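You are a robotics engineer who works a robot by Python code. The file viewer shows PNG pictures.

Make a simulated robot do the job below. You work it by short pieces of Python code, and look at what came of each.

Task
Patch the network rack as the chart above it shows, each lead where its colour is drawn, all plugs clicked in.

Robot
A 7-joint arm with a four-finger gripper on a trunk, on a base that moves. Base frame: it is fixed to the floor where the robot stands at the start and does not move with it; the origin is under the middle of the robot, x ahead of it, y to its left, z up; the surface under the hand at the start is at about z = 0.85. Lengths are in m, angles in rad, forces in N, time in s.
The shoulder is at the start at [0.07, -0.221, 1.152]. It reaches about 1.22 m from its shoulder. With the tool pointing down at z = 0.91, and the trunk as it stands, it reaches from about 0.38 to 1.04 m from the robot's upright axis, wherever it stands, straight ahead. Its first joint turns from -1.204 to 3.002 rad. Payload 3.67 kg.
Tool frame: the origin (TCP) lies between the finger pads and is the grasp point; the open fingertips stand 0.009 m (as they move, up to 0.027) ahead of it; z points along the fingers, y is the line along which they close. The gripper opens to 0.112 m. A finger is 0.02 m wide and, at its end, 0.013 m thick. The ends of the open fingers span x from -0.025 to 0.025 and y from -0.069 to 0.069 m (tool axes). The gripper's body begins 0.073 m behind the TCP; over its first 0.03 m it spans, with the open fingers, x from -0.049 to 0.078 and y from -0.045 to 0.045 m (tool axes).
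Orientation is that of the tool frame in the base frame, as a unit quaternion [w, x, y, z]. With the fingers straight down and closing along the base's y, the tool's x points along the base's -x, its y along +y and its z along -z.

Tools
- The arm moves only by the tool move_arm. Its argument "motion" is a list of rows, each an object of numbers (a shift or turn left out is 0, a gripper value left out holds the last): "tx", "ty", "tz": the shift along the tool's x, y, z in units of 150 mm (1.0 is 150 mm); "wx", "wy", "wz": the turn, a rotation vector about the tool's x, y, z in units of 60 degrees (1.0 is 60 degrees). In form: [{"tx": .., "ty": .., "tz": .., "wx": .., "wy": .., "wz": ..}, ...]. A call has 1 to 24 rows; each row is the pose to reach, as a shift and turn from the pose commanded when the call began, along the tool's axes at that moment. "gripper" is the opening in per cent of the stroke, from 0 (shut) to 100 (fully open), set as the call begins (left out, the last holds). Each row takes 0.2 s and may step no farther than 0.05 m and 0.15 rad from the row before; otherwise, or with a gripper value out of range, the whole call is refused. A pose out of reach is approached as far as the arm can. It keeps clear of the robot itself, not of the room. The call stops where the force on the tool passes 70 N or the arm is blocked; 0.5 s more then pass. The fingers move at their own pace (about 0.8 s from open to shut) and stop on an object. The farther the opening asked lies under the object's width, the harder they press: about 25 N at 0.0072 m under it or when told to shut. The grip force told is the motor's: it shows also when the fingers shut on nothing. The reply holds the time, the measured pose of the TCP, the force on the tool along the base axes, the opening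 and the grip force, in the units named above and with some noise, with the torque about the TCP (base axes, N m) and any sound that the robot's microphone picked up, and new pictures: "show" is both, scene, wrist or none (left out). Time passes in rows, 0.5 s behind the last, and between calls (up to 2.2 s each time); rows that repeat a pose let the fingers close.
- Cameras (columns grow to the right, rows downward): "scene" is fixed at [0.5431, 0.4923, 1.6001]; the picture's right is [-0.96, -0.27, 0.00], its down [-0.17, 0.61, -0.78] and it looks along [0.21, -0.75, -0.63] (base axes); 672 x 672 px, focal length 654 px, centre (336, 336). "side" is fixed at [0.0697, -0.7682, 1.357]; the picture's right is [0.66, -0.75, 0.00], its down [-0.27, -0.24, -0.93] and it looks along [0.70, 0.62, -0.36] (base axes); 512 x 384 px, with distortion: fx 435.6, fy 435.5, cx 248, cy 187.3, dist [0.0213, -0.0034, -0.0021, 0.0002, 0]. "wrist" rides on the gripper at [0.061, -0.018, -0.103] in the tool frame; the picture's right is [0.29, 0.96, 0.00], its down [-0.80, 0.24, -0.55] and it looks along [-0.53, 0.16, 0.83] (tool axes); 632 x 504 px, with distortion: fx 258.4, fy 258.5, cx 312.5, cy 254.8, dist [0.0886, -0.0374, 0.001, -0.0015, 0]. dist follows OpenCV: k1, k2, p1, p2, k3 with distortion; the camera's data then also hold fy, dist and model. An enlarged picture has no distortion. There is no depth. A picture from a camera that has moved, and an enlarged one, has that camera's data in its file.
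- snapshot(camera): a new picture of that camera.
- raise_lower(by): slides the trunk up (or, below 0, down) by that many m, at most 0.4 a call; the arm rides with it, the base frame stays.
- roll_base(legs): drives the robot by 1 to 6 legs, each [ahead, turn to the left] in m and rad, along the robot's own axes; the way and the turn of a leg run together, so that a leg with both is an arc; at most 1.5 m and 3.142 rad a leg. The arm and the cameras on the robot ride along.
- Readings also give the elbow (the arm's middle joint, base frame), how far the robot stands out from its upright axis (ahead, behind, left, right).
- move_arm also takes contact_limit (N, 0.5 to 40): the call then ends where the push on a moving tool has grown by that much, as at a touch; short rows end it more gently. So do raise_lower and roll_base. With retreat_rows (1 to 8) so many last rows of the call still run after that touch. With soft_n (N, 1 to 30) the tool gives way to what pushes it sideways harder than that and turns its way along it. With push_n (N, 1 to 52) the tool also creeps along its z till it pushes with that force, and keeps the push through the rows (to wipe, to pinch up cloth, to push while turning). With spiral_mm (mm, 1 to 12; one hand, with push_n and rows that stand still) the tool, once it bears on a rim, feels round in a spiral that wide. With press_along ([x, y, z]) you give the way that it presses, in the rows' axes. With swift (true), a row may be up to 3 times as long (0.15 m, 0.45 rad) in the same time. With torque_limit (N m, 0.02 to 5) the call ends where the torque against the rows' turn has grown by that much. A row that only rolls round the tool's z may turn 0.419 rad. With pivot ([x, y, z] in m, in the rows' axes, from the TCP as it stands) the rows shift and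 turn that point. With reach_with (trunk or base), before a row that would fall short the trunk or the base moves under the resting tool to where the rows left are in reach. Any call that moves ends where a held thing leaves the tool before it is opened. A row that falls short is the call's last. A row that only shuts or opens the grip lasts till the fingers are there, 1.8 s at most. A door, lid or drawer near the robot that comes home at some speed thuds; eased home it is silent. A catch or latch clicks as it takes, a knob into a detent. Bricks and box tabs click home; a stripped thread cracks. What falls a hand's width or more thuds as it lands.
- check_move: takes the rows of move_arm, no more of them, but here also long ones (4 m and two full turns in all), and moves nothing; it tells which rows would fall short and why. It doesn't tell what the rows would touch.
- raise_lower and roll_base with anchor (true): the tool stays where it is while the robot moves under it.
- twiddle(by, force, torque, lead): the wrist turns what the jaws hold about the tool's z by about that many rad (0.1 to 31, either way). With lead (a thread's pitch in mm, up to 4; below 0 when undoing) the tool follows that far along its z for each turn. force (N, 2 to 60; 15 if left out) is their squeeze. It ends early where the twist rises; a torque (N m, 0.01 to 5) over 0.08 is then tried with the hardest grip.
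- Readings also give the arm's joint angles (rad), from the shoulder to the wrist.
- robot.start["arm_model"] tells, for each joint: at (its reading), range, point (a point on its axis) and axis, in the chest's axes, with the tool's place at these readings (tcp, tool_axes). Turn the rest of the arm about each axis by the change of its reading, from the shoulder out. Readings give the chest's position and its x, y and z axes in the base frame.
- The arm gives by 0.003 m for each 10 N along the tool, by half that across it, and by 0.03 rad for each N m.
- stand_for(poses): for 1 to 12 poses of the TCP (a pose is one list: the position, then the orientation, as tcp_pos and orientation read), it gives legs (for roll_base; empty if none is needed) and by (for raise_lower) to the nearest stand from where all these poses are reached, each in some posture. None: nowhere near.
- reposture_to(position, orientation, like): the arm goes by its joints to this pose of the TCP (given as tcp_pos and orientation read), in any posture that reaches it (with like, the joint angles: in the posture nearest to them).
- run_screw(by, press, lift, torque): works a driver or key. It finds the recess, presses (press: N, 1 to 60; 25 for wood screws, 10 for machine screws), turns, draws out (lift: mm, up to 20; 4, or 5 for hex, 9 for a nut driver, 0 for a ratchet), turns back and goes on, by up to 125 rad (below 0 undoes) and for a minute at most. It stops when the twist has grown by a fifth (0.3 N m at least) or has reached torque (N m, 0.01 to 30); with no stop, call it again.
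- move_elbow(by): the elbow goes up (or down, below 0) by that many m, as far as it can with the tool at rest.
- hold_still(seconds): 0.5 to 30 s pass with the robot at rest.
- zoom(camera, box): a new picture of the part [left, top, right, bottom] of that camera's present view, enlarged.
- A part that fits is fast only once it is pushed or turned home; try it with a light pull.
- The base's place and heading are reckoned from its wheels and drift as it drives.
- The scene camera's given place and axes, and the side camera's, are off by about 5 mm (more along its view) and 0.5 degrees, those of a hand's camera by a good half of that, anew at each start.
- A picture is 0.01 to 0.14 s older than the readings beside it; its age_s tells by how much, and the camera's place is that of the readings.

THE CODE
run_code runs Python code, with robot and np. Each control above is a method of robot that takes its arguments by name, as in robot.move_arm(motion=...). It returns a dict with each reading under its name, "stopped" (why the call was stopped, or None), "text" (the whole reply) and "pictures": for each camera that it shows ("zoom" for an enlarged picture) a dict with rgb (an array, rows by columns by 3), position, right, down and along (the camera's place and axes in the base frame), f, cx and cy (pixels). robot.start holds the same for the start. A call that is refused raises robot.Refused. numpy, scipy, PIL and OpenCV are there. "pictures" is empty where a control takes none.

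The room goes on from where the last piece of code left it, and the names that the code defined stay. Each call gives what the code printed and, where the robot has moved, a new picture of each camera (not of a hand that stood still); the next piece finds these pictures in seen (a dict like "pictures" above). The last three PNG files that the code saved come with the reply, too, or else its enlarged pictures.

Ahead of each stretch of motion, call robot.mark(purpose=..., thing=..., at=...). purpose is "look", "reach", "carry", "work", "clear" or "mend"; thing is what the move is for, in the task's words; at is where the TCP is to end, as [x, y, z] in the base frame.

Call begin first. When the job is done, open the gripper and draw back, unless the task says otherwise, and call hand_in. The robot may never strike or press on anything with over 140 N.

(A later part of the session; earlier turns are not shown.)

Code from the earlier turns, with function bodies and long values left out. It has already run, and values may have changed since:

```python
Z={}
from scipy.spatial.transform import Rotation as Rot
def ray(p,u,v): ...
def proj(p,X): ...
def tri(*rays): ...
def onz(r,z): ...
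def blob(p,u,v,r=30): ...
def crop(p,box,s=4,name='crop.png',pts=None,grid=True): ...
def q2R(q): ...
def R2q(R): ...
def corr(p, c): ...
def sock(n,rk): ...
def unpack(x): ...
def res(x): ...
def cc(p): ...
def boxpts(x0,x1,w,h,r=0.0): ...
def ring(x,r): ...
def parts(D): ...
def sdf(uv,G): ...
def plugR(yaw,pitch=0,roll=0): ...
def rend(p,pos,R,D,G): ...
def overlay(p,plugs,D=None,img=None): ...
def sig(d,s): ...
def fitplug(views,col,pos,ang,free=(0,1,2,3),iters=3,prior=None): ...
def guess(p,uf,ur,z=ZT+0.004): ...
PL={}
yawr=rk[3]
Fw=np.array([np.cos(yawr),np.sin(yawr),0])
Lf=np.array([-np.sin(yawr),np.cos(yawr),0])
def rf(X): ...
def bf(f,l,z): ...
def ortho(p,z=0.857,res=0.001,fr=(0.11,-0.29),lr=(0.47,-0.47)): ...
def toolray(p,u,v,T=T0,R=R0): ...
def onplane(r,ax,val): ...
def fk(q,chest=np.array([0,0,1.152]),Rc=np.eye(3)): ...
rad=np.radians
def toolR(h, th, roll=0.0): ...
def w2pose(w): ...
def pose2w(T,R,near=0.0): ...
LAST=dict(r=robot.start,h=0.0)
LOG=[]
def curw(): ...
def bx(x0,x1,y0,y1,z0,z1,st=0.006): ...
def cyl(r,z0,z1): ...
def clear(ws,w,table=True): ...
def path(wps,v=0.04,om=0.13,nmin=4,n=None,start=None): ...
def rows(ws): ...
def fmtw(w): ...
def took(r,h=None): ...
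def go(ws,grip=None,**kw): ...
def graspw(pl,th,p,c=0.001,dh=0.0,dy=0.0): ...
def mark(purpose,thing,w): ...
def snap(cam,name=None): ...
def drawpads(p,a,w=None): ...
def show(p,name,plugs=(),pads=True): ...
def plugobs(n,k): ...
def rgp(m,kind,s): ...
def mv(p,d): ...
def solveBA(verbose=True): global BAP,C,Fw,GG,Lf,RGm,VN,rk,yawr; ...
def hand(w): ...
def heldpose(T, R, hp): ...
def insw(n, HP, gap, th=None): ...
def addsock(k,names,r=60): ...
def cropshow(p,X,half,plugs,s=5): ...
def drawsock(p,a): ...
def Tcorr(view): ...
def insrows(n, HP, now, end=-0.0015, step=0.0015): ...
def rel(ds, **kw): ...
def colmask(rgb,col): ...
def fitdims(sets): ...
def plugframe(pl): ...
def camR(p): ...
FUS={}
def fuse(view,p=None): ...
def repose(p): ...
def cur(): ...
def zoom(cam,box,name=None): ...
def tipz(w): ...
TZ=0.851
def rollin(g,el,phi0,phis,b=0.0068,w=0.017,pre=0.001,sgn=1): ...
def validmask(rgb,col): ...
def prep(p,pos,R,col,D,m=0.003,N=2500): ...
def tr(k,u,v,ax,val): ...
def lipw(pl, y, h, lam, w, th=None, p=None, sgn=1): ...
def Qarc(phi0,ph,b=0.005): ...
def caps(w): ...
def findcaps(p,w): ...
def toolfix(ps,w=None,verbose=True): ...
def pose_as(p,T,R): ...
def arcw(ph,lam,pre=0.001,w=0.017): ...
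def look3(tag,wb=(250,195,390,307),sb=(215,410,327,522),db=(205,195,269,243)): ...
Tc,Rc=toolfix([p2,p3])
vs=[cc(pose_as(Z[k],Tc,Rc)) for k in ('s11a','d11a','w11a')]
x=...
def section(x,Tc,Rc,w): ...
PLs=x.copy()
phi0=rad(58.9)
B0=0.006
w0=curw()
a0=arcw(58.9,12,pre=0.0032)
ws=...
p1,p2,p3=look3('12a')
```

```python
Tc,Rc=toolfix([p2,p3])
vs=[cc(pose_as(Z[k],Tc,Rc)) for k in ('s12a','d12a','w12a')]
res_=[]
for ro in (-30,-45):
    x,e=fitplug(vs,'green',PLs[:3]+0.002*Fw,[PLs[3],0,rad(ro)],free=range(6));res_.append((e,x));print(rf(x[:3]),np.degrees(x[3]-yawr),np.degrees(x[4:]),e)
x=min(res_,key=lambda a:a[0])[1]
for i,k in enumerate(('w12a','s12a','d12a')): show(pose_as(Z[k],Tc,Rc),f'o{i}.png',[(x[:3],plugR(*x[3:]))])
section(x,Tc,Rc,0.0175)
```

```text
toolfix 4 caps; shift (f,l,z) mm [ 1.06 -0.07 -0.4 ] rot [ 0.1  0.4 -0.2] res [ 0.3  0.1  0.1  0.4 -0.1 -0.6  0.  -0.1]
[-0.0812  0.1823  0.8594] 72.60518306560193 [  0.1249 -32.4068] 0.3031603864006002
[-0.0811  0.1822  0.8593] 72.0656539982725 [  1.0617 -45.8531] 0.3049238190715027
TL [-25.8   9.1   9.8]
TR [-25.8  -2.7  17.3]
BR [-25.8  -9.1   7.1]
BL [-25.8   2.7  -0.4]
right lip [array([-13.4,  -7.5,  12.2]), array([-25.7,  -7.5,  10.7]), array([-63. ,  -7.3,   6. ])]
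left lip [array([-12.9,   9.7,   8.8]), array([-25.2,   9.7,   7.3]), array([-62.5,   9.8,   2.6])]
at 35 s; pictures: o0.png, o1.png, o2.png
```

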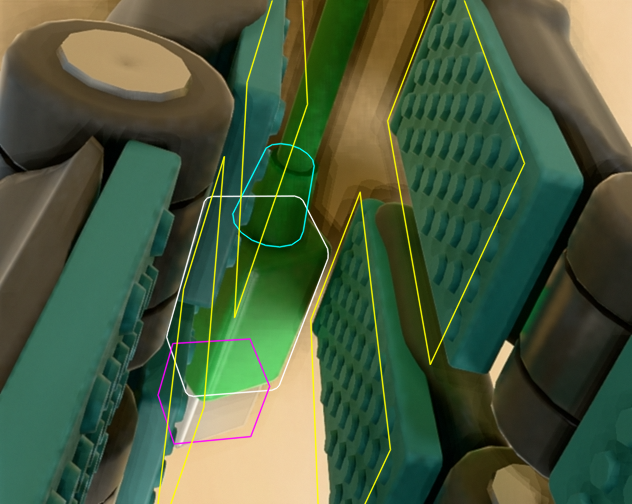

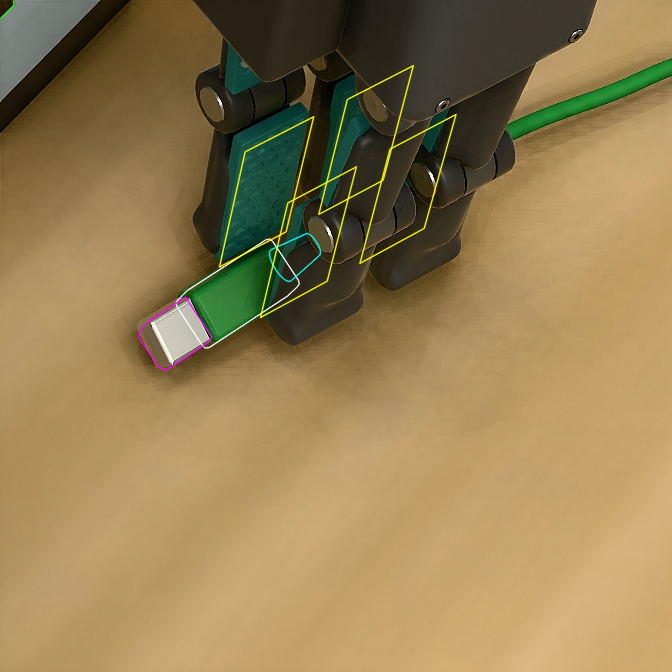

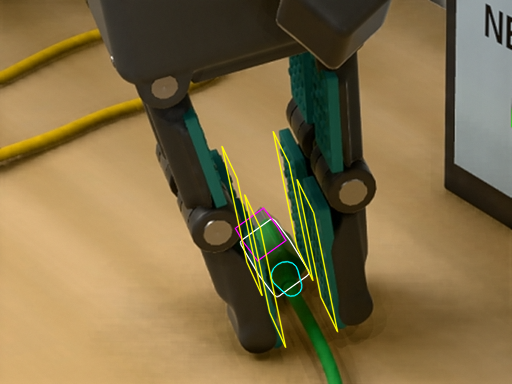

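```python
FUS[len(LOG)]=(Tc,Rc,True)
PLs=x.copy();PLs[4]=0
def midw(y,hq,lam,w):
    # hand by the middle between its lips (side offset y) and the right lip's height hq (visual tip)
    return lipw(PLs,y-w/2*np.cos(rad(lam)),hq-0.001,rad(lam),w)
ws=np.array([curw()]+[midw(*a) for a in ((0.0005,0.0097,10,.0165),(-0.0005,0.0083,8,.0163),(-0.0015,0.0068,6,.016),(-0.0025,0.0053,3.5,.0157),(-0.0032,0.0040,1.5,.0154),(-0.0038,0.0030,0,.015))])
for w in ws:print(fmtw(w))
mark('reach','green lead, second plug',ws[-1])
r=go(ws,grip=0.0138)
p1,p2,p3=look3('13a')
```

```text
f -0.0994 l 0.1451 z 0.8832 h 70.97 th 7.26 roll -11.32
f -0.0982 l 0.1441 z 0.8827 h 72.61 th 7.00 roll -10.00
f -0.0964 l 0.1436 z 0.8817 h 72.61 th 7.00 roll -8.00
f -0.0946 l 0.1430 z 0.8806 h 72.61 th 7.00 roll -6.00
f -0.0927 l 0.1424 z 0.8795 h 72.61 th 7.00 roll -3.50
f -0.0912 l 0.1419 z 0.8786 h 72.61 th 7.00 roll -1.50
f -0.0900 l 0.1416 z 0.8778 h 72.61 th 7.00 roll -0.00
t 37.8 f -0.0907 l 0.1399 z 0.8800 h 72.54 th 6.76 roll 0.42 | F(f,l,z) [-0.2 -0.4  8.7] | open 0.0257 grip 5.7 | stopped None
  q [2.253, 0.065, 0.265, 1.637, -0.274, -0.586, -0.661] torque [-0.15, 0.15, -0.02]
  > joints allow a turn about the tool's z of: [2.443, -2.967]
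at 38 s; pictures: scene, wrist, side, 114_zoom.png, 115_zoom.png, 116_zoom.png
```

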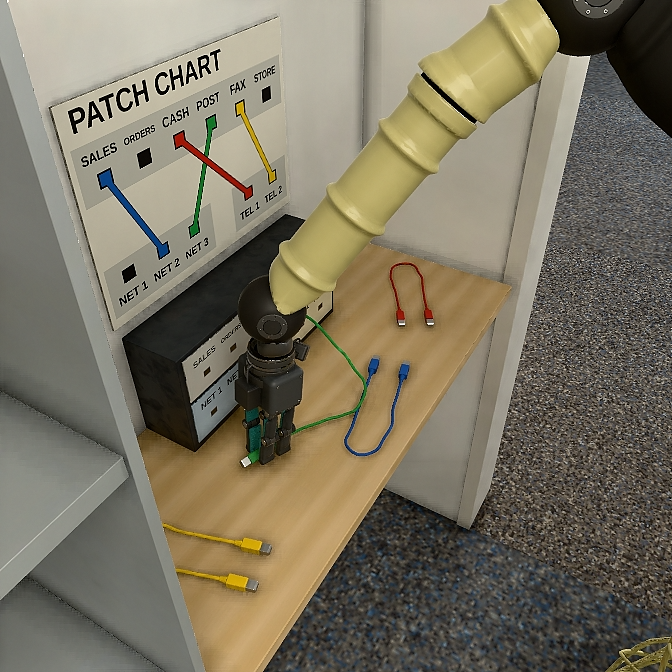

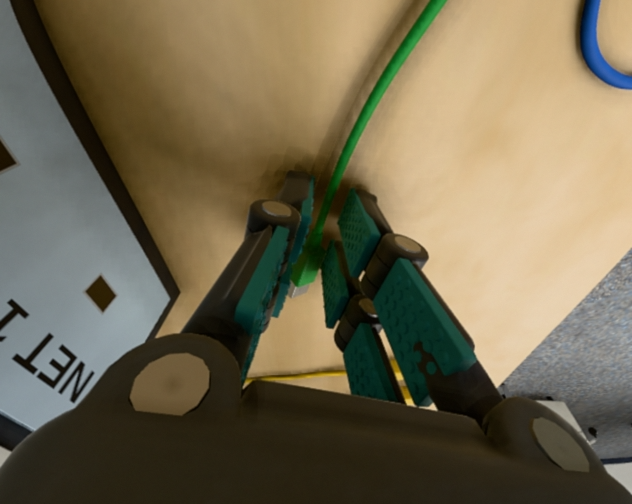

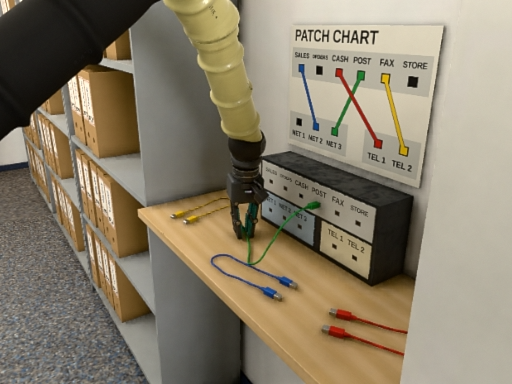

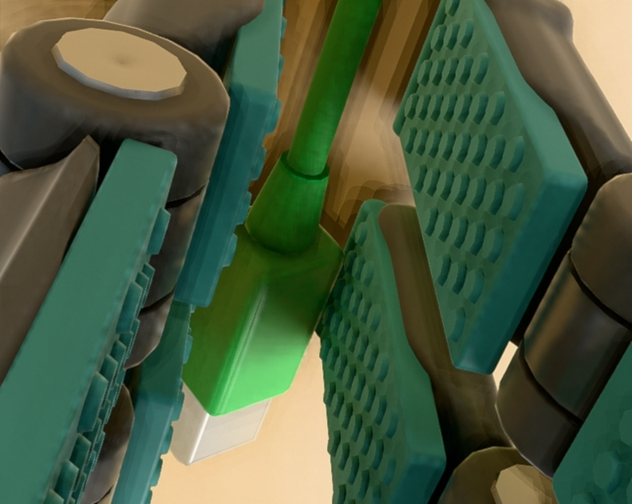

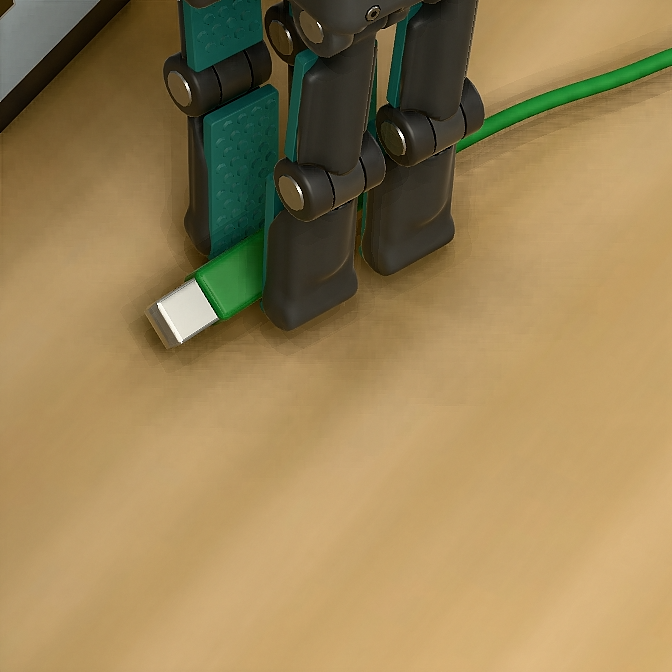

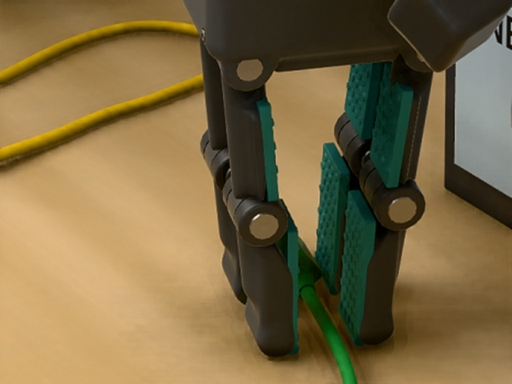

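```python
print(LAST['r']['text'])
Tc,Rc=toolfix([p2,p3],w=0.0178)
vs=[cc(pose_as(Z[k],Tc,Rc)) for k in ('s13a','d13a','w13a')]
res_=[]
for ro in (-20,-35,-50):
    x,e=fitplug(vs,'green',PLs[:3]+0.004*Fw-0.003*Lf,[PLs[3],0,rad(ro)],free=range(6));res_.append((e,x));print(rf(x[:3]),np.degrees(x[3]-yawr),np.degrees(x[4:]),e)
x=min(res_,key=lambda a:a[0])[1]
LAST['r']=dict(LAST['r'],opening=0.0178)
for i,k in enumerate(('w13a','s13a','d13a')): show(pose_as(Z[k],Tc,Rc),f'o{i}.png',[(x[:3],plugR(*x[3:]))])
section(x,Tc,Rc,0.018)
```

```text
time: 37.8
tcp_pos: [0.8115, -0.098, 0.8801]
orientation: [0.05, -0.477, 0.877, 0.032]
ft_force: [-0.3, -0.3, 8.7]
wrist_torque: [-0.15, 0.15, -0.02]
opening: 0.0257
grasp_force: 5.7
joint angles: [2.253, 0.065, 0.265, 1.637, -0.274, -0.586, -0.661]
elbow: [0.4951, -0.248, 1.4507]
joints allow a turn about the tool's z of: [2.443, -2.967]
trunk travel left (down, up): [-0.6, 0.24]
robot x, y, heading: [0.0005, -0.0002, 0.0]
stands out: [0.865, 0.28, 0.3, 0.317]
chest position: [-0.0005, 0.0002, 1.1521]
chest axes: [[1.0, 0.0, 0.0002], [0.0, 1.0, 0.0001], [-0.0002, -0.0001, 1.0]]
toolfix 3 caps; shift (f,l,z) mm [ 0.4  -0.43 -0.29] rot [0.  0.  0.1] res [-0.1  0.1 -0.1 -0.4  0.1  0.1]
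[-0.0788  0.1753  0.8586] 71.38383474605685 [  4.6667 -30.7708] 0.41879643875418265
[-0.0787  0.1753  0.8585] 71.23269042126852 [  4.7761 -30.6221] 0.41889525449347925
[-0.0786  0.1752  0.8584] 71.03158212561097 [  5.0558 -30.5754] 0.4191691478674308
TL [-25.6   9.1  11.3]
TR [-25.   -2.9  18.4]
BR [-25.8  -9.1   8.2]
BL [-26.4   2.9   1. ]
right lip [array([-9.7, -8.2,  6.6]), array([-22. ,  -8.5,   5.1]), array([-59.3,  -9.2,   0.7])]
left lip [array([-10.1,   9.8,   6.7]), array([-22.4,   9.5,   5.2]), array([-59.7,   8.8,   0.8])]
at 38 s; pictures: o0.png, o1.png, o2.png
```

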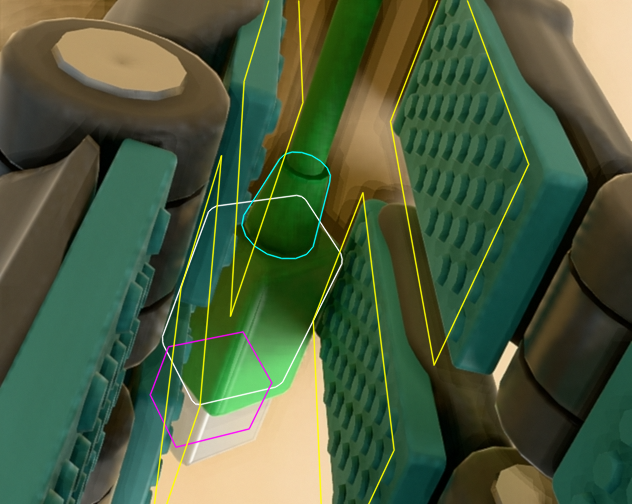

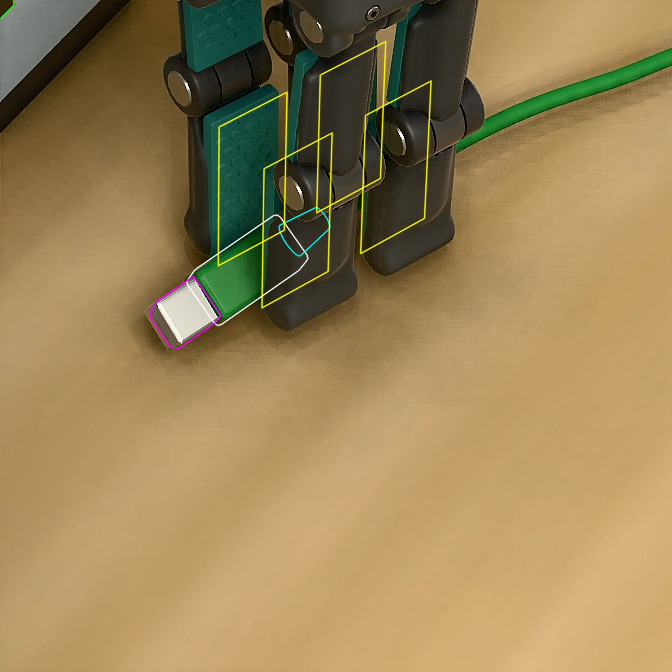

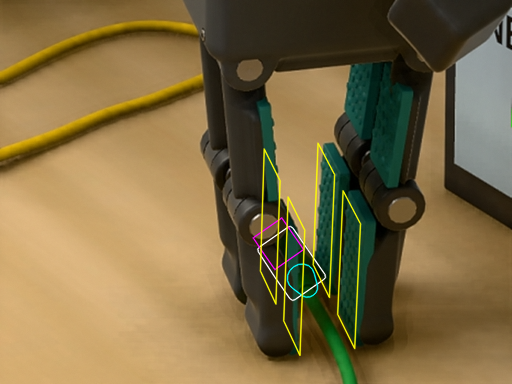

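```python
r=took(robot.hold_still(seconds=0.5))
p1,p2,p3=look3('14a',wb=(265,215,370,299),sb=(228,430,298,500))
```

```text
t 38.5 f -0.0911 l 0.1408 z 0.8798 h 73.00 th 6.85 roll 0.42 | F(f,l,z) [-1.1 -1.1  7.4] | open 0.0188 grip 12.3 | stopped None
  q [2.251, 0.066, 0.269, 1.635, -0.276, -0.588, -0.667] torque [-0.16, 0.02, -0.02]
  > mean force: [-0.49, -1.42, 5.89]
at 39 s; pictures: scene, wrist, side, 119_zoom.png, 120_zoom.png, 121_zoom.png
```

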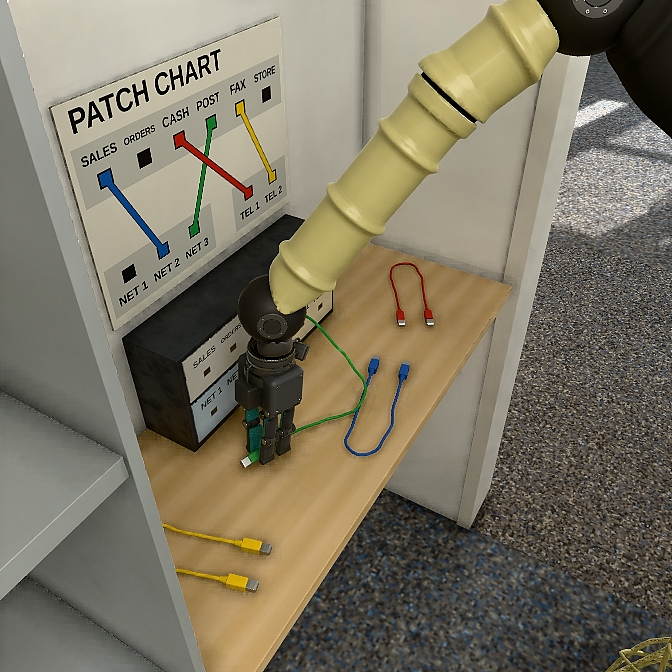

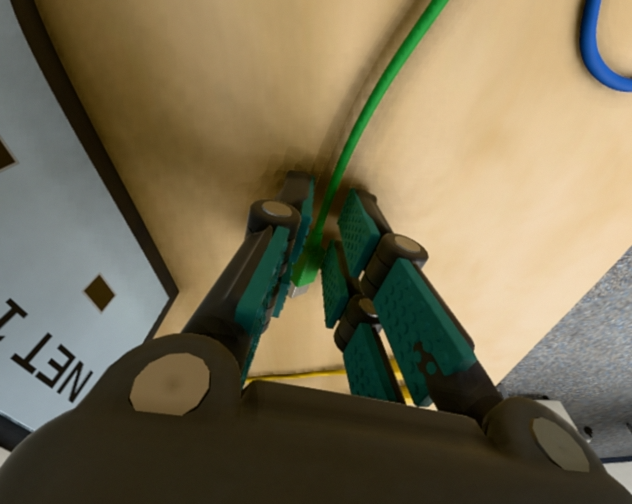

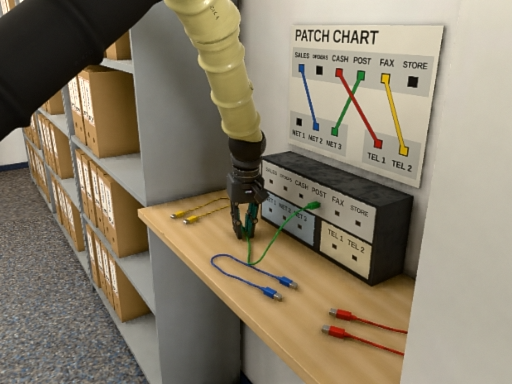

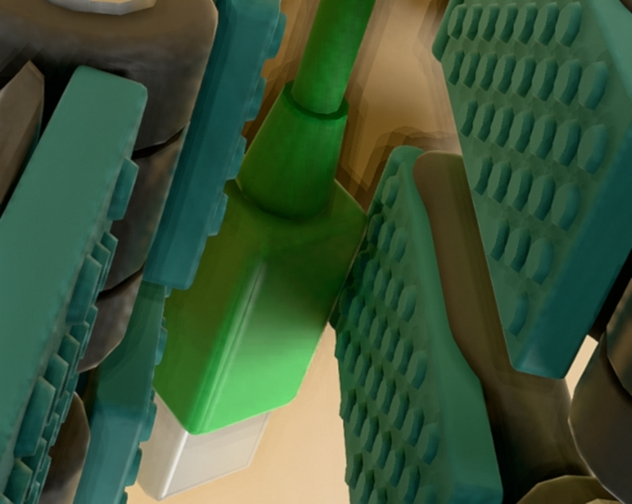

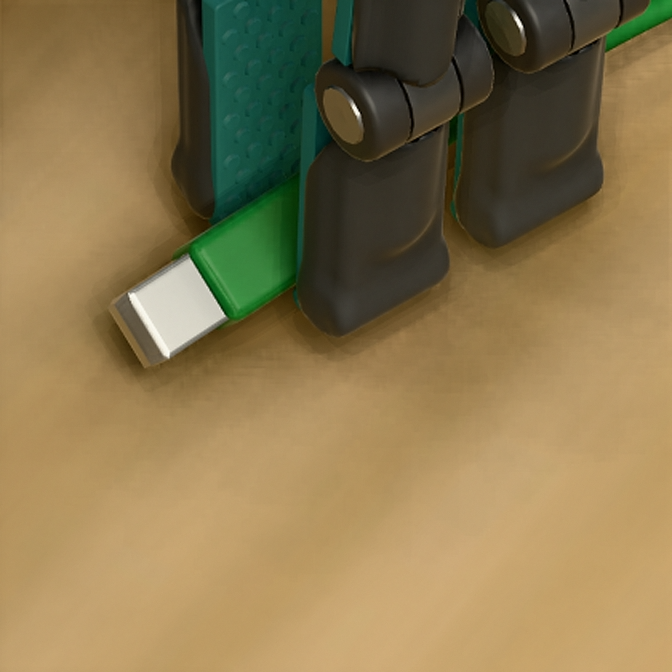

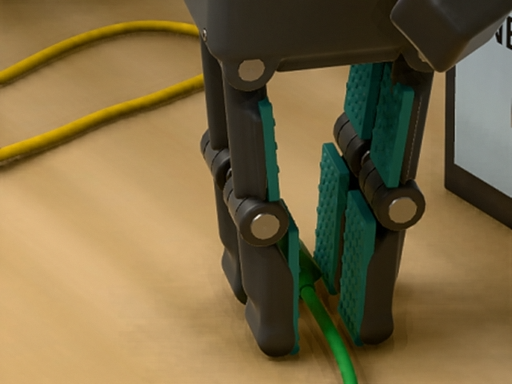

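```python
def colmask(rgb,col):
    a=rgb.astype(float)+8;R,G,B=a[...,0],a[...,1],a[...,2]
    if col=='red': s=(0.52-G/R)/0.25
    if col=='blue': s=np.minimum((B-R)/(B+R)/0.3-0.35,(B-G)/(B+G)/0.15-0.4)
    if col=='green': s=np.minimum((G-R)/(G+R)/0.2-0.35,(G-B)/(G+B)/0.12-0.9)
    if col=='yellow': s=(0.33-B/R)/0.16
    return np.clip(0.5+s*0.8,0,1)
Tc,Rc=toolfix([p2,p3],w=0.0185)
vs=[cc(pose_as(Z[k],Tc,Rc)) for k in ('s14a','w14a')]
x,e=fitplug(vs,'green',x[:3],[x[3],0,rad(-38)],free=range(6));print(rf(x[:3]),np.degrees(x[3]-yawr),np.degrees(x[4:]),e)
section(x,Tc,Rc,0.0185)
FUS[len(LOG)]=(Tc,Rc,True)
PLs=x.copy();PLs[4]=0;w0=curw()
top=lipw(PLs,-0.003,0.022,0,0.020)
ws=np.array([w0+[0,0,0.002,0,0,0]]*2+[w0+[0,0,0.008,0,0,0],0.5*(w0+top)+[0,0,0.009,0,0,0],top+[0,0,0.0025,0,0,0]])
for w in ws:print(fmtw(w))
mark('mend','green lead, second plug: lay it flat between the pads',top)
r=go(ws,grip=0.020)
```

```text
toolfix 3 caps; shift (f,l,z) mm [ 0.91 -0.37 -0.02] rot [0.2 0.4 0.3] res [-0.3  0.4 -1.5 -0.1  1.5 -0.2]
[-0.0795  0.1769  0.8601] 73.3440833243802 [ -1.0484 -40.4084] 0.328999122940921
TL [-25.8   9.2   8.7]
TR [-26.   -1.4  17.7]
BR [-25.8  -9.2   8.6]
BL [-25.6   1.4  -0.5]
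right lip [array([-10.2,  -9.3,   6.1]), array([-22.5,  -9.2,   4.6]), array([-59.9,  -9. ,   0.2])]
left lip [array([-10.1,   9.2,   6.2]), array([-22.4,   9.3,   4.8]), array([-59.8,   9.5,   0.3])]
f -0.0903 l 0.1405 z 0.8815 h 73.02 th 6.80 roll 0.42
f -0.0903 l 0.1405 z 0.8815 h 73.02 th 6.80 roll 0.42
f -0.0903 l 0.1405 z 0.8875 h 73.02 th 6.80 roll 0.42
f -0.0942 l 0.1398 z 0.8977 h 73.18 th 6.90 roll 0.21
f -0.0981 l 0.1391 z 0.9003 h 73.34 th 7.00 roll 0.00
t 40.0 f -0.0992 l 0.1396 z 0.8997 h 72.98 th 7.10 roll -0.23 | F(f,l,z) [-0.2 -0.6 -0.1] | open 0.0201 grip 0.0 | stopped None
  q [2.293, 0.066, 0.267, 1.67, -0.276, -0.581, -0.658] torque [-0.02, -0.04, 0.03]
  > joints allow a turn about the tool's z of: [2.269, -2.967]
at 40 s; pictures: scene, wrist, side
```

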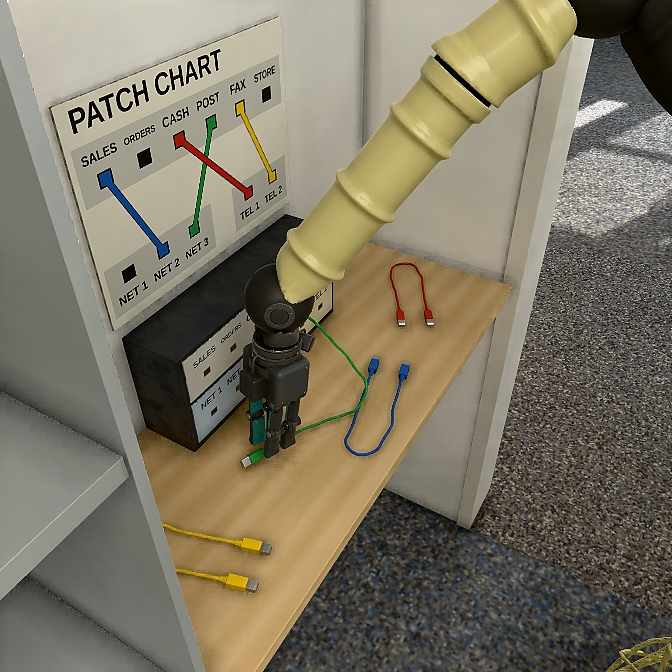

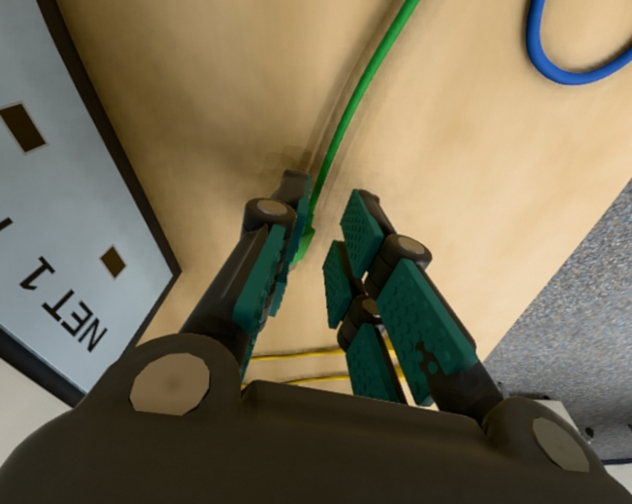

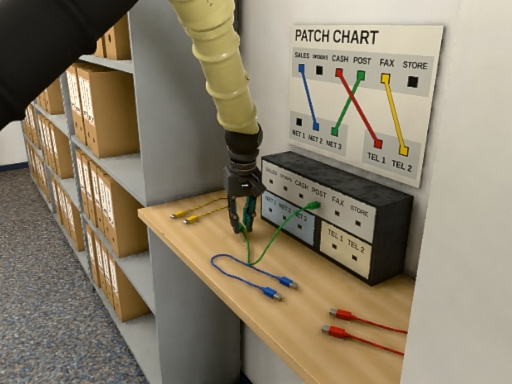

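```python
p1,p2,p3=look3('15a',sb=(220,405,316,501))
Tc,Rc=toolfix([p2,p3])
vs=[cc(pose_as(Z[k],Tc,Rc)) for k in ('s15a','d15a','w15a')]
res_=[]
for ro in (-30,-45,-60):
    x,e=fitplug(vs,'green',PLs[:3],[PLs[3],0,rad(ro)],free=(0,1,2,3,5));res_.append((e,x));print(rf(x[:3]),np.degrees(x[3]-yawr),np.degrees(x[4:]),e)
x=min(res_,key=lambda a:a[0])[1]
for i,k in enumerate(('w15a','s15a','d15a')): show(pose_as(Z[k],Tc,Rc),f'o{i}.png',[(x[:3],plugR(*x[3:]))],pads=False)
section(x,Tc,Rc,0.0205)
```

```text
toolfix 2 caps; shift (f,l,z) mm [ 0.51 -0.55 -0.23] rot [-0.  -0.1  0.1] res [ 0.4 -0.3 -0.6  0.2]
[-0.0786  0.1755  0.859 ] 67.27349009258212 [  0.     -25.1176] 0.24943195405212396
[-0.0794  0.176   0.8596] 68.77688428692117 [  0.     -53.2708] 0.2257773458953827
[-0.0794  0.176   0.8596] 68.77688848334134 [  0.     -53.2708] 0.2257773559461068
TL [-25.8   9.    6.6]
TR [-25.8   0.6  17.8]
BR [-25.8  -9.   10.6]
BL [-25.8  -0.6  -0.6]
right lip [array([-13.1,  -3.9,  26. ]), array([-25.4,  -4.8,  24.5]), array([-62.6,  -7.6,  19.8])]
left lip [array([-14.6,  16.5,  25.9]), array([-26.9,  15.6,  24.4]), array([-64.1,  12.9,  19.7])]
at 40 s; pictures: o0.png, o1.png, o2.png
```

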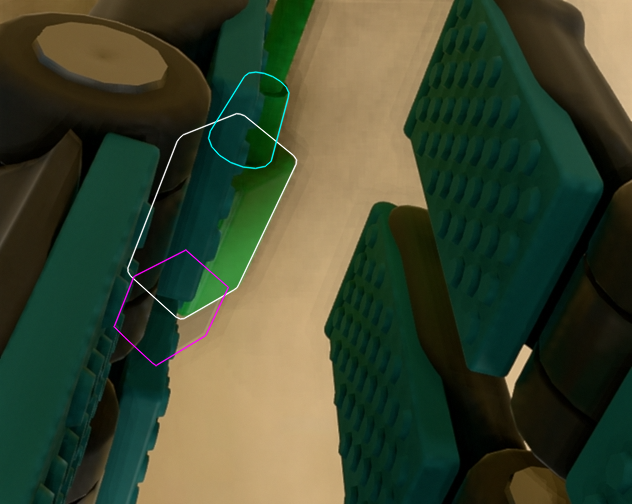

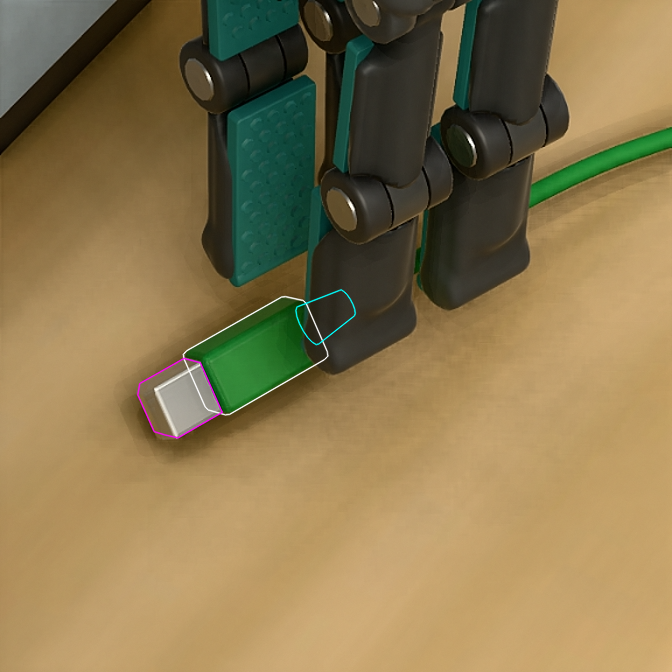

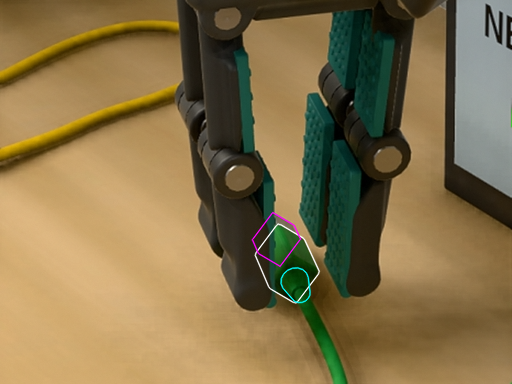

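```python
FUS[len(LOG)]=(Tc,Rc,True)
PLs=x.copy();PLs[4]=0;phi0=rad(53.3);B0=0.0095;PP=0.0145
Wg=0.0157
a0=arcw(53.3,15,pre=0.003,w=Wg);w0=curw()
ws=np.r_[path([a0+[0,0,0.0065,0,0,0]],n=4,om=0.08),[a0+[0,0,dz,0,0,0] for dz in (0.004,0.002)],[arcw(ph,15,pre=pr,w=Wg) for ph,pr in ((53.3,.003),(47,.003),(41,.003),(35,.003),(29,.003),(24,.003))]]
for w in ws:print(fmtw(w))
print(clear(ws,Wg))
r=go(ws,grip=Wg,contact_limit=16)
p1,p2,p3=look3('16a',sb=(220,405,316,501))
```

```text
f -0.0996 l 0.1389 z 0.8984 h 72.47 th 7.06 roll -2.07
f -0.1027 l 0.1398 z 0.8962 h 70.89 th 7.04 roll -7.61
f -0.1058 l 0.1407 z 0.8939 h 69.30 th 7.01 roll -13.15
f -0.1068 l 0.1410 z 0.8932 h 68.78 th 7.00 roll -15.00
f -0.1068 l 0.1410 z 0.8907 h 68.78 th 7.00 roll -15.00
f -0.1068 l 0.1410 z 0.8887 h 68.78 th 7.00 roll -15.00
f -0.1068 l 0.1410 z 0.8867 h 68.78 th 7.00 roll -15.00
f -0.1051 l 0.1403 z 0.8865 h 68.78 th 7.00 roll -15.00
f -0.1035 l 0.1397 z 0.8861 h 68.78 th 7.00 roll -15.00
f -0.1019 l 0.1391 z 0.8856 h 68.78 th 7.00 roll -15.00
f -0.1004 l 0.1385 z 0.8849 h 68.78 th 7.00 roll -15.00
f -0.0992 l 0.1380 z 0.8841 h 68.78 th 7.00 roll -15.00
{'rack': (0.0545, 'body', 0), 'back': (0.146, 'wrist', 0), 'left': (0.2511, 'wrist', 3), 'right': (0.4698, 'cam', 0), 'table': (-0.0007, 'fingers', 11)}
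t 42.8 f -0.0991 l 0.1395 z 0.8834 h 68.91 th 7.48 roll -14.86 | F(f,l,z) [-0.5  1.   0.4] | open 0.0155 grip 0.1 | stopped None
  q [2.347, -0.161, 0.126, 1.782, -0.288, -0.293, -0.48] torque [0.0, 0.03, 0.01]
  > joints allow a turn about the tool's z of: [1.047, -3.316]
at 43 s; pictures: scene, wrist, side, 129_zoom.png, 130_zoom.png, 131_zoom.png
```

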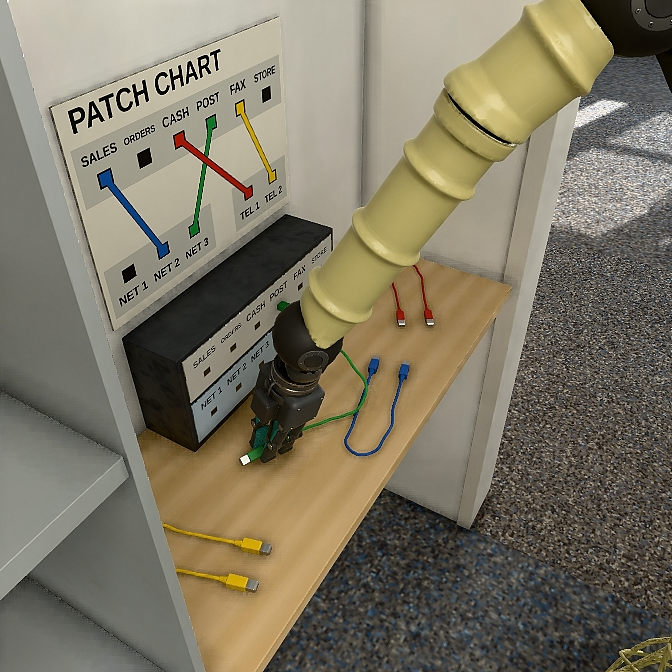

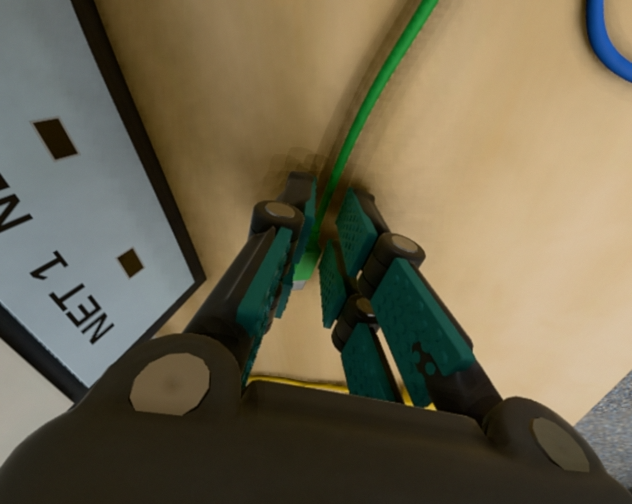

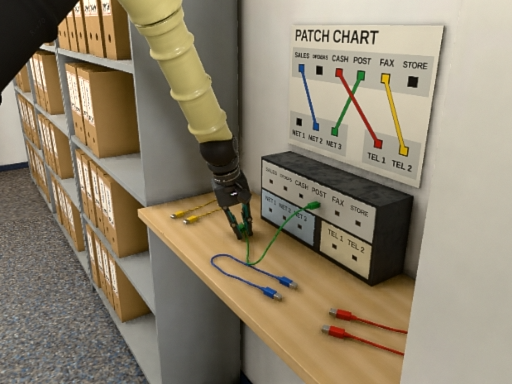

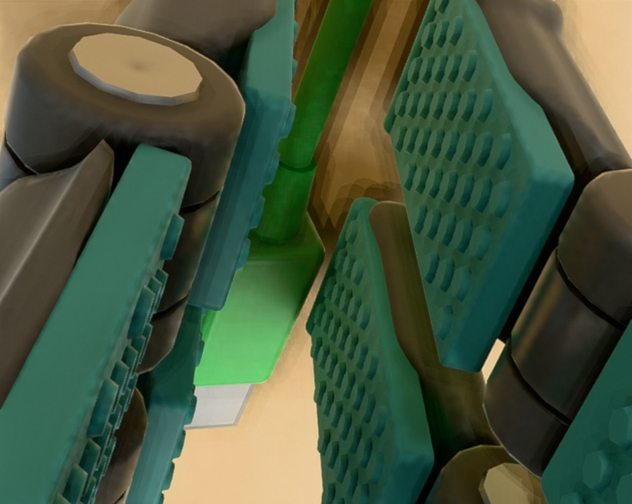

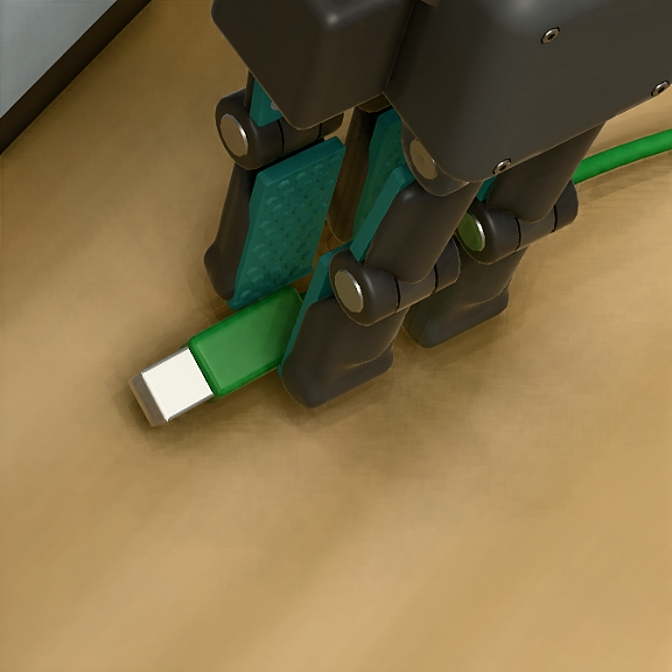

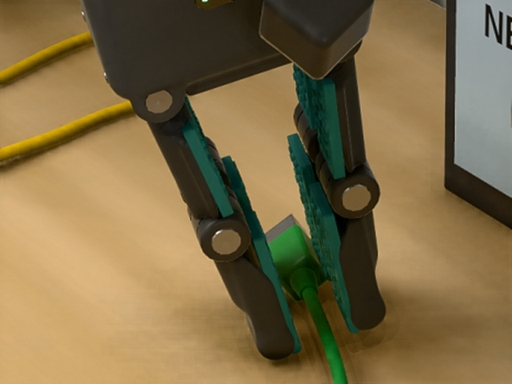

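```python
Tc,Rc=toolfix([p2,p3])
vs=[cc(pose_as(Z[k],Tc,Rc)) for k in ('s16a','d16a','w16a')]
res_=[]
for ro in (-20,-30):
    x,e=fitplug(vs,'green',PLs[:3]+0.003*Fw,[PLs[3],0,rad(ro)],free=range(6));res_.append((e,x));print(rf(x[:3]),np.degrees(x[3]-yawr),np.degrees(x[4:]),e)
x=min(res_,key=lambda a:a[0])[1]
for i,k in enumerate(('w16a','s16a','d16a')): show(pose_as(Z[k],Tc,Rc),f'o{i}.png',[(x[:3],plugR(*x[3:]))],pads=False)
section(x,Tc,Rc,0.016)
```

```text
toolfix 4 caps; shift (f,l,z) mm [0.96 0.07 0.12] rot [ 0.4  0.6 -0.6] res [ 0.6  0.6  0.3  0.1  0.1 -0.5  0.1 -0.1]
[-0.0763  0.1744  0.8597] 68.22182405542053 [  0.4279 -34.9588] 0.33737677831568696
[-0.0763  0.1744  0.8597] 68.22207264961801 [  0.4281 -34.9591] 0.3368379590163364
TL [-25.8   9.2   9.8]
TR [-25.7  -2.3  17.9]
BR [-25.8  -9.2   8. ]
BL [-25.9   2.3   0. ]
right lip [array([-12.8,  -5.6,  13.1]), array([-25.1,  -6.1,  11.6]), array([-62.4,  -7.8,   6.9])]
left lip [array([-13. ,   9.9,   9.1]), array([-25.3,   9.4,   7.5]), array([-62.5,   7.7,   2.8])]
at 43 s; pictures: o0.png, o1.png, o2.png
```

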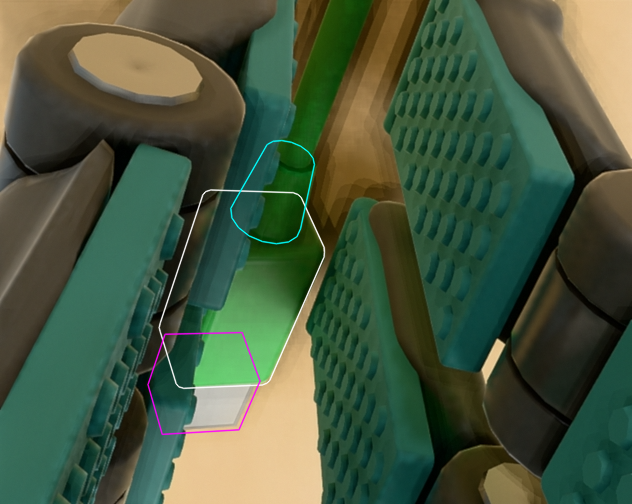

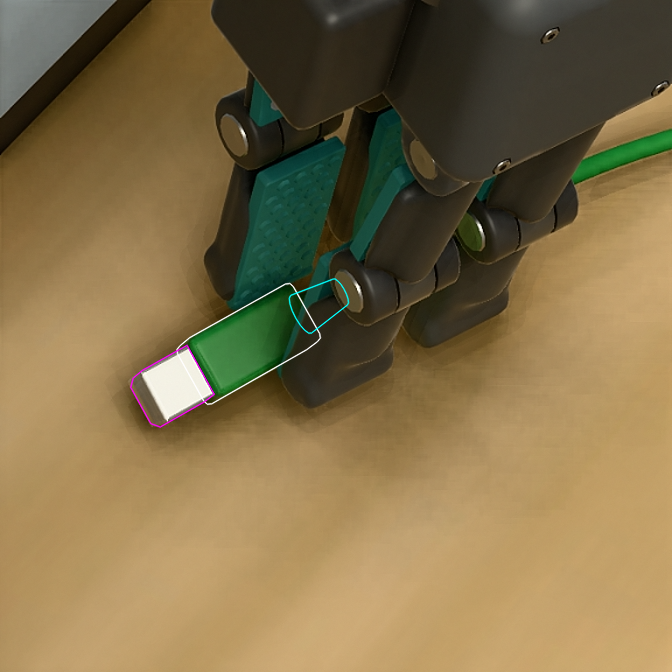

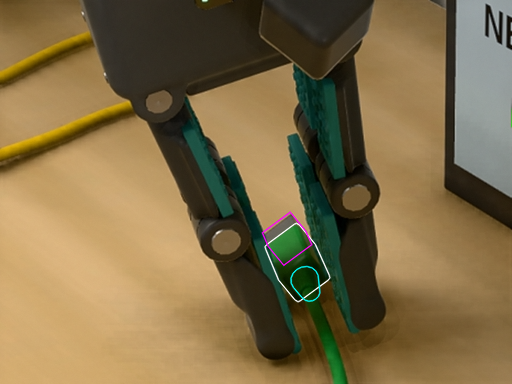

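```python
FUS[len(LOG)]=(Tc,Rc,True)
PLs=x.copy();PLs[4]=0;PP=0.0135
w0=curw()
ws=np.array([w0]+[midw(*a) for a in ((0.0010,0.0102,13,.0155),(0.0000,0.0088,10,.0153),(-0.0012,0.0073,7,.015),(-0.0025,0.0058,4,.0148),(-0.0037,0.0044,1.5,.0145),(-0.0047,0.0032,0,.014))])
P,ef,el=plugframe(PLs)
d=((w0-ws[1])[:3]@ef);print('axial',d)
for w in ws:print(fmtw(w))
mark('reach','green lead, second plug',ws[-1])
r=go(ws,grip=0.0113)
p1,p2,p3=look3('17a',sb=(220,405,316,501))
```

```text
axial 0.0004990349730420434
f -0.0985 l 0.1390 z 0.8834 h 68.87 th 7.46 roll -14.81
f -0.0979 l 0.1382 z 0.8826 h 68.22 th 7.00 roll -13.00
f -0.0958 l 0.1374 z 0.8819 h 68.22 th 7.00 roll -10.00
f -0.0934 l 0.1365 z 0.8810 h 68.22 th 7.00 roll -7.00
f -0.0910 l 0.1355 z 0.8800 h 68.22 th 7.00 roll -4.00
f -0.0889 l 0.1346 z 0.8790 h 68.22 th 7.00 roll -1.50
f -0.0874 l 0.1340 z 0.8780 h 68.22 th 7.00 roll -0.00
t 44.8 f -0.0885 l 0.1332 z 0.8803 h 68.23 th 6.64 roll 0.05 | F(f,l,z) [-1.2  0.5  3.6] | open 0.0139 grip 9.6 | stopped None
  q [2.26, 0.054, 0.244, 1.644, -0.255, -0.571, -0.604] torque [0.11, 0.01, 0.03]
  > joints allow a turn about the tool's z of: [2.269, -2.967]
at 45 s; pictures: scene, wrist, side, 134_zoom.png, 135_zoom.png, 136_zoom.png
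```

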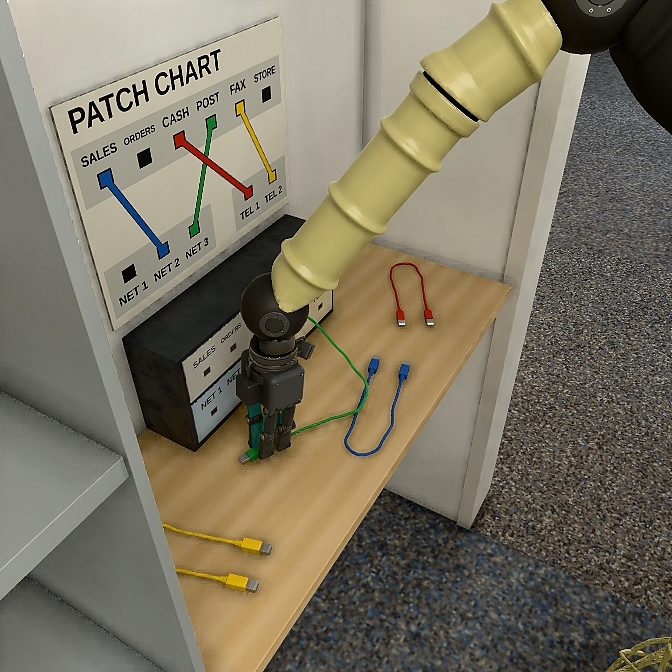

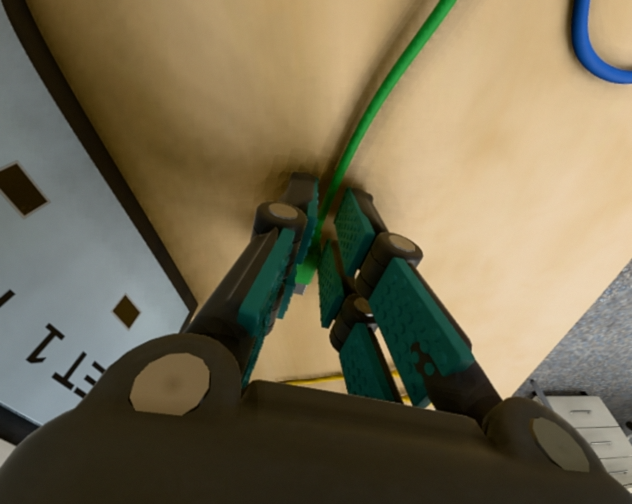

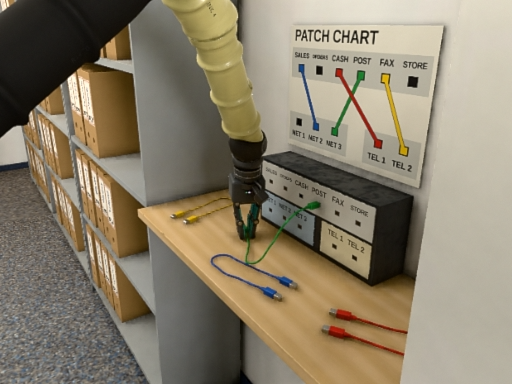

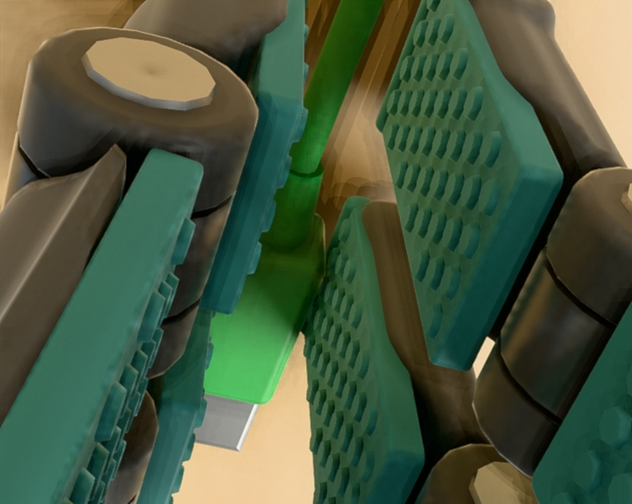

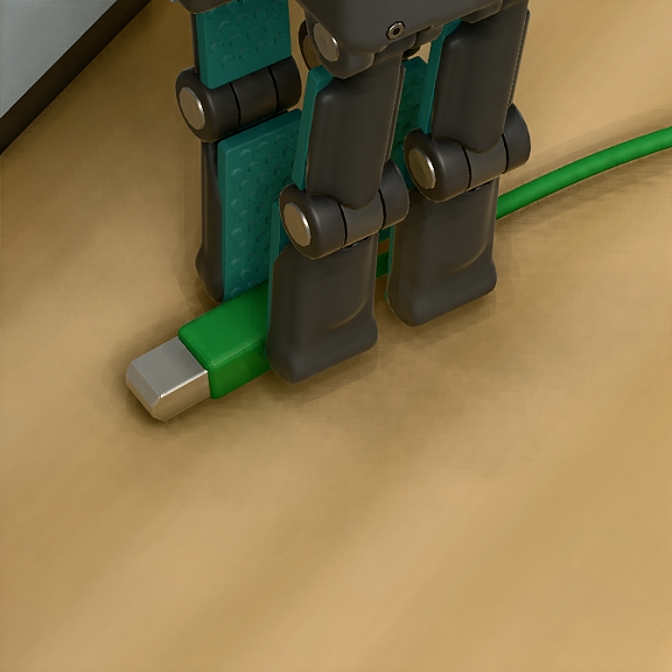

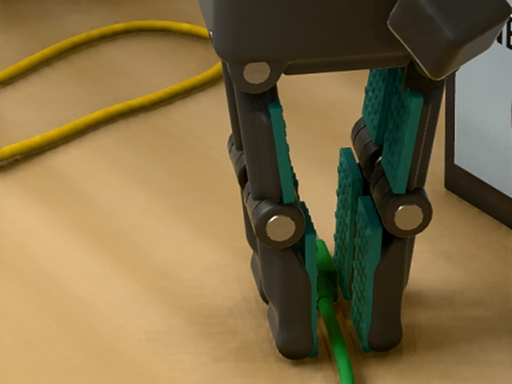

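```python
Tc,Rc=toolfix([p2,p3])
vs=[cc(pose_as(Z[k],Tc,Rc)) for k in ('s17a','w17a')]
x,e=fitplug(vs,'green',PLs[:3]+0.005*Fw-[0,0,0.003]-0.002*Lf,[PLs[3],0,0],free=range(6));print(rf(x[:3]),np.degrees(x[3]-yawr),np.degrees(x[4:]),e)
def toHP(x,T,R):
    B=R@np.diag([-1,1,-1.]);return np.r_[R.T@(x[:3]-T),Rot.from_matrix(B.T@plugR(*x[3:])).as_euler('ZYX')]
HP=toHP(x,Tc,Rc);print(HP[:3],np.degrees(HP[3:]))
for i,k in enumerate(('w17a','s17a')): show(pose_as(Z[k],Tc,Rc),f'o{i}.png',[(x[:3],plugR(*x[3:]))],pads=False)
section(x,Tc,Rc,0.014)
```

```text
toolfix 4 caps; shift (f,l,z) mm [ 1.01  0.5  -0.29] rot [ 0.   0.4 -0.4] res [ 0.5  0.3  0.4  0.  -0.5 -0.3  0.4 -0.2]
[-0.0729  0.1711  0.8566] 68.08995823248937 [ 1.0159 -4.3041] 0.3074101599803776
[-0.0373 -0.0001  0.0279] [-0.1378  7.6437 -4.3695]
TL [-25.7   7.4  11.5]
TR [-25.7  -6.5  12.5]
BR [-25.9  -7.4   0.6]
BL [-25.9   6.5  -0.5]
right lip [array([-12.5,  -6.9,   6.5]), array([-24.8,  -6.9,   5.1]), array([-62.1,  -7. ,   0.8])]
left lip [array([-12.5,   7.1,   6.6]), array([-24.8,   7.1,   5.1]), array([-62.2,   7. ,   0.8])]
at 45 s; pictures: o0.png, o1.png
```

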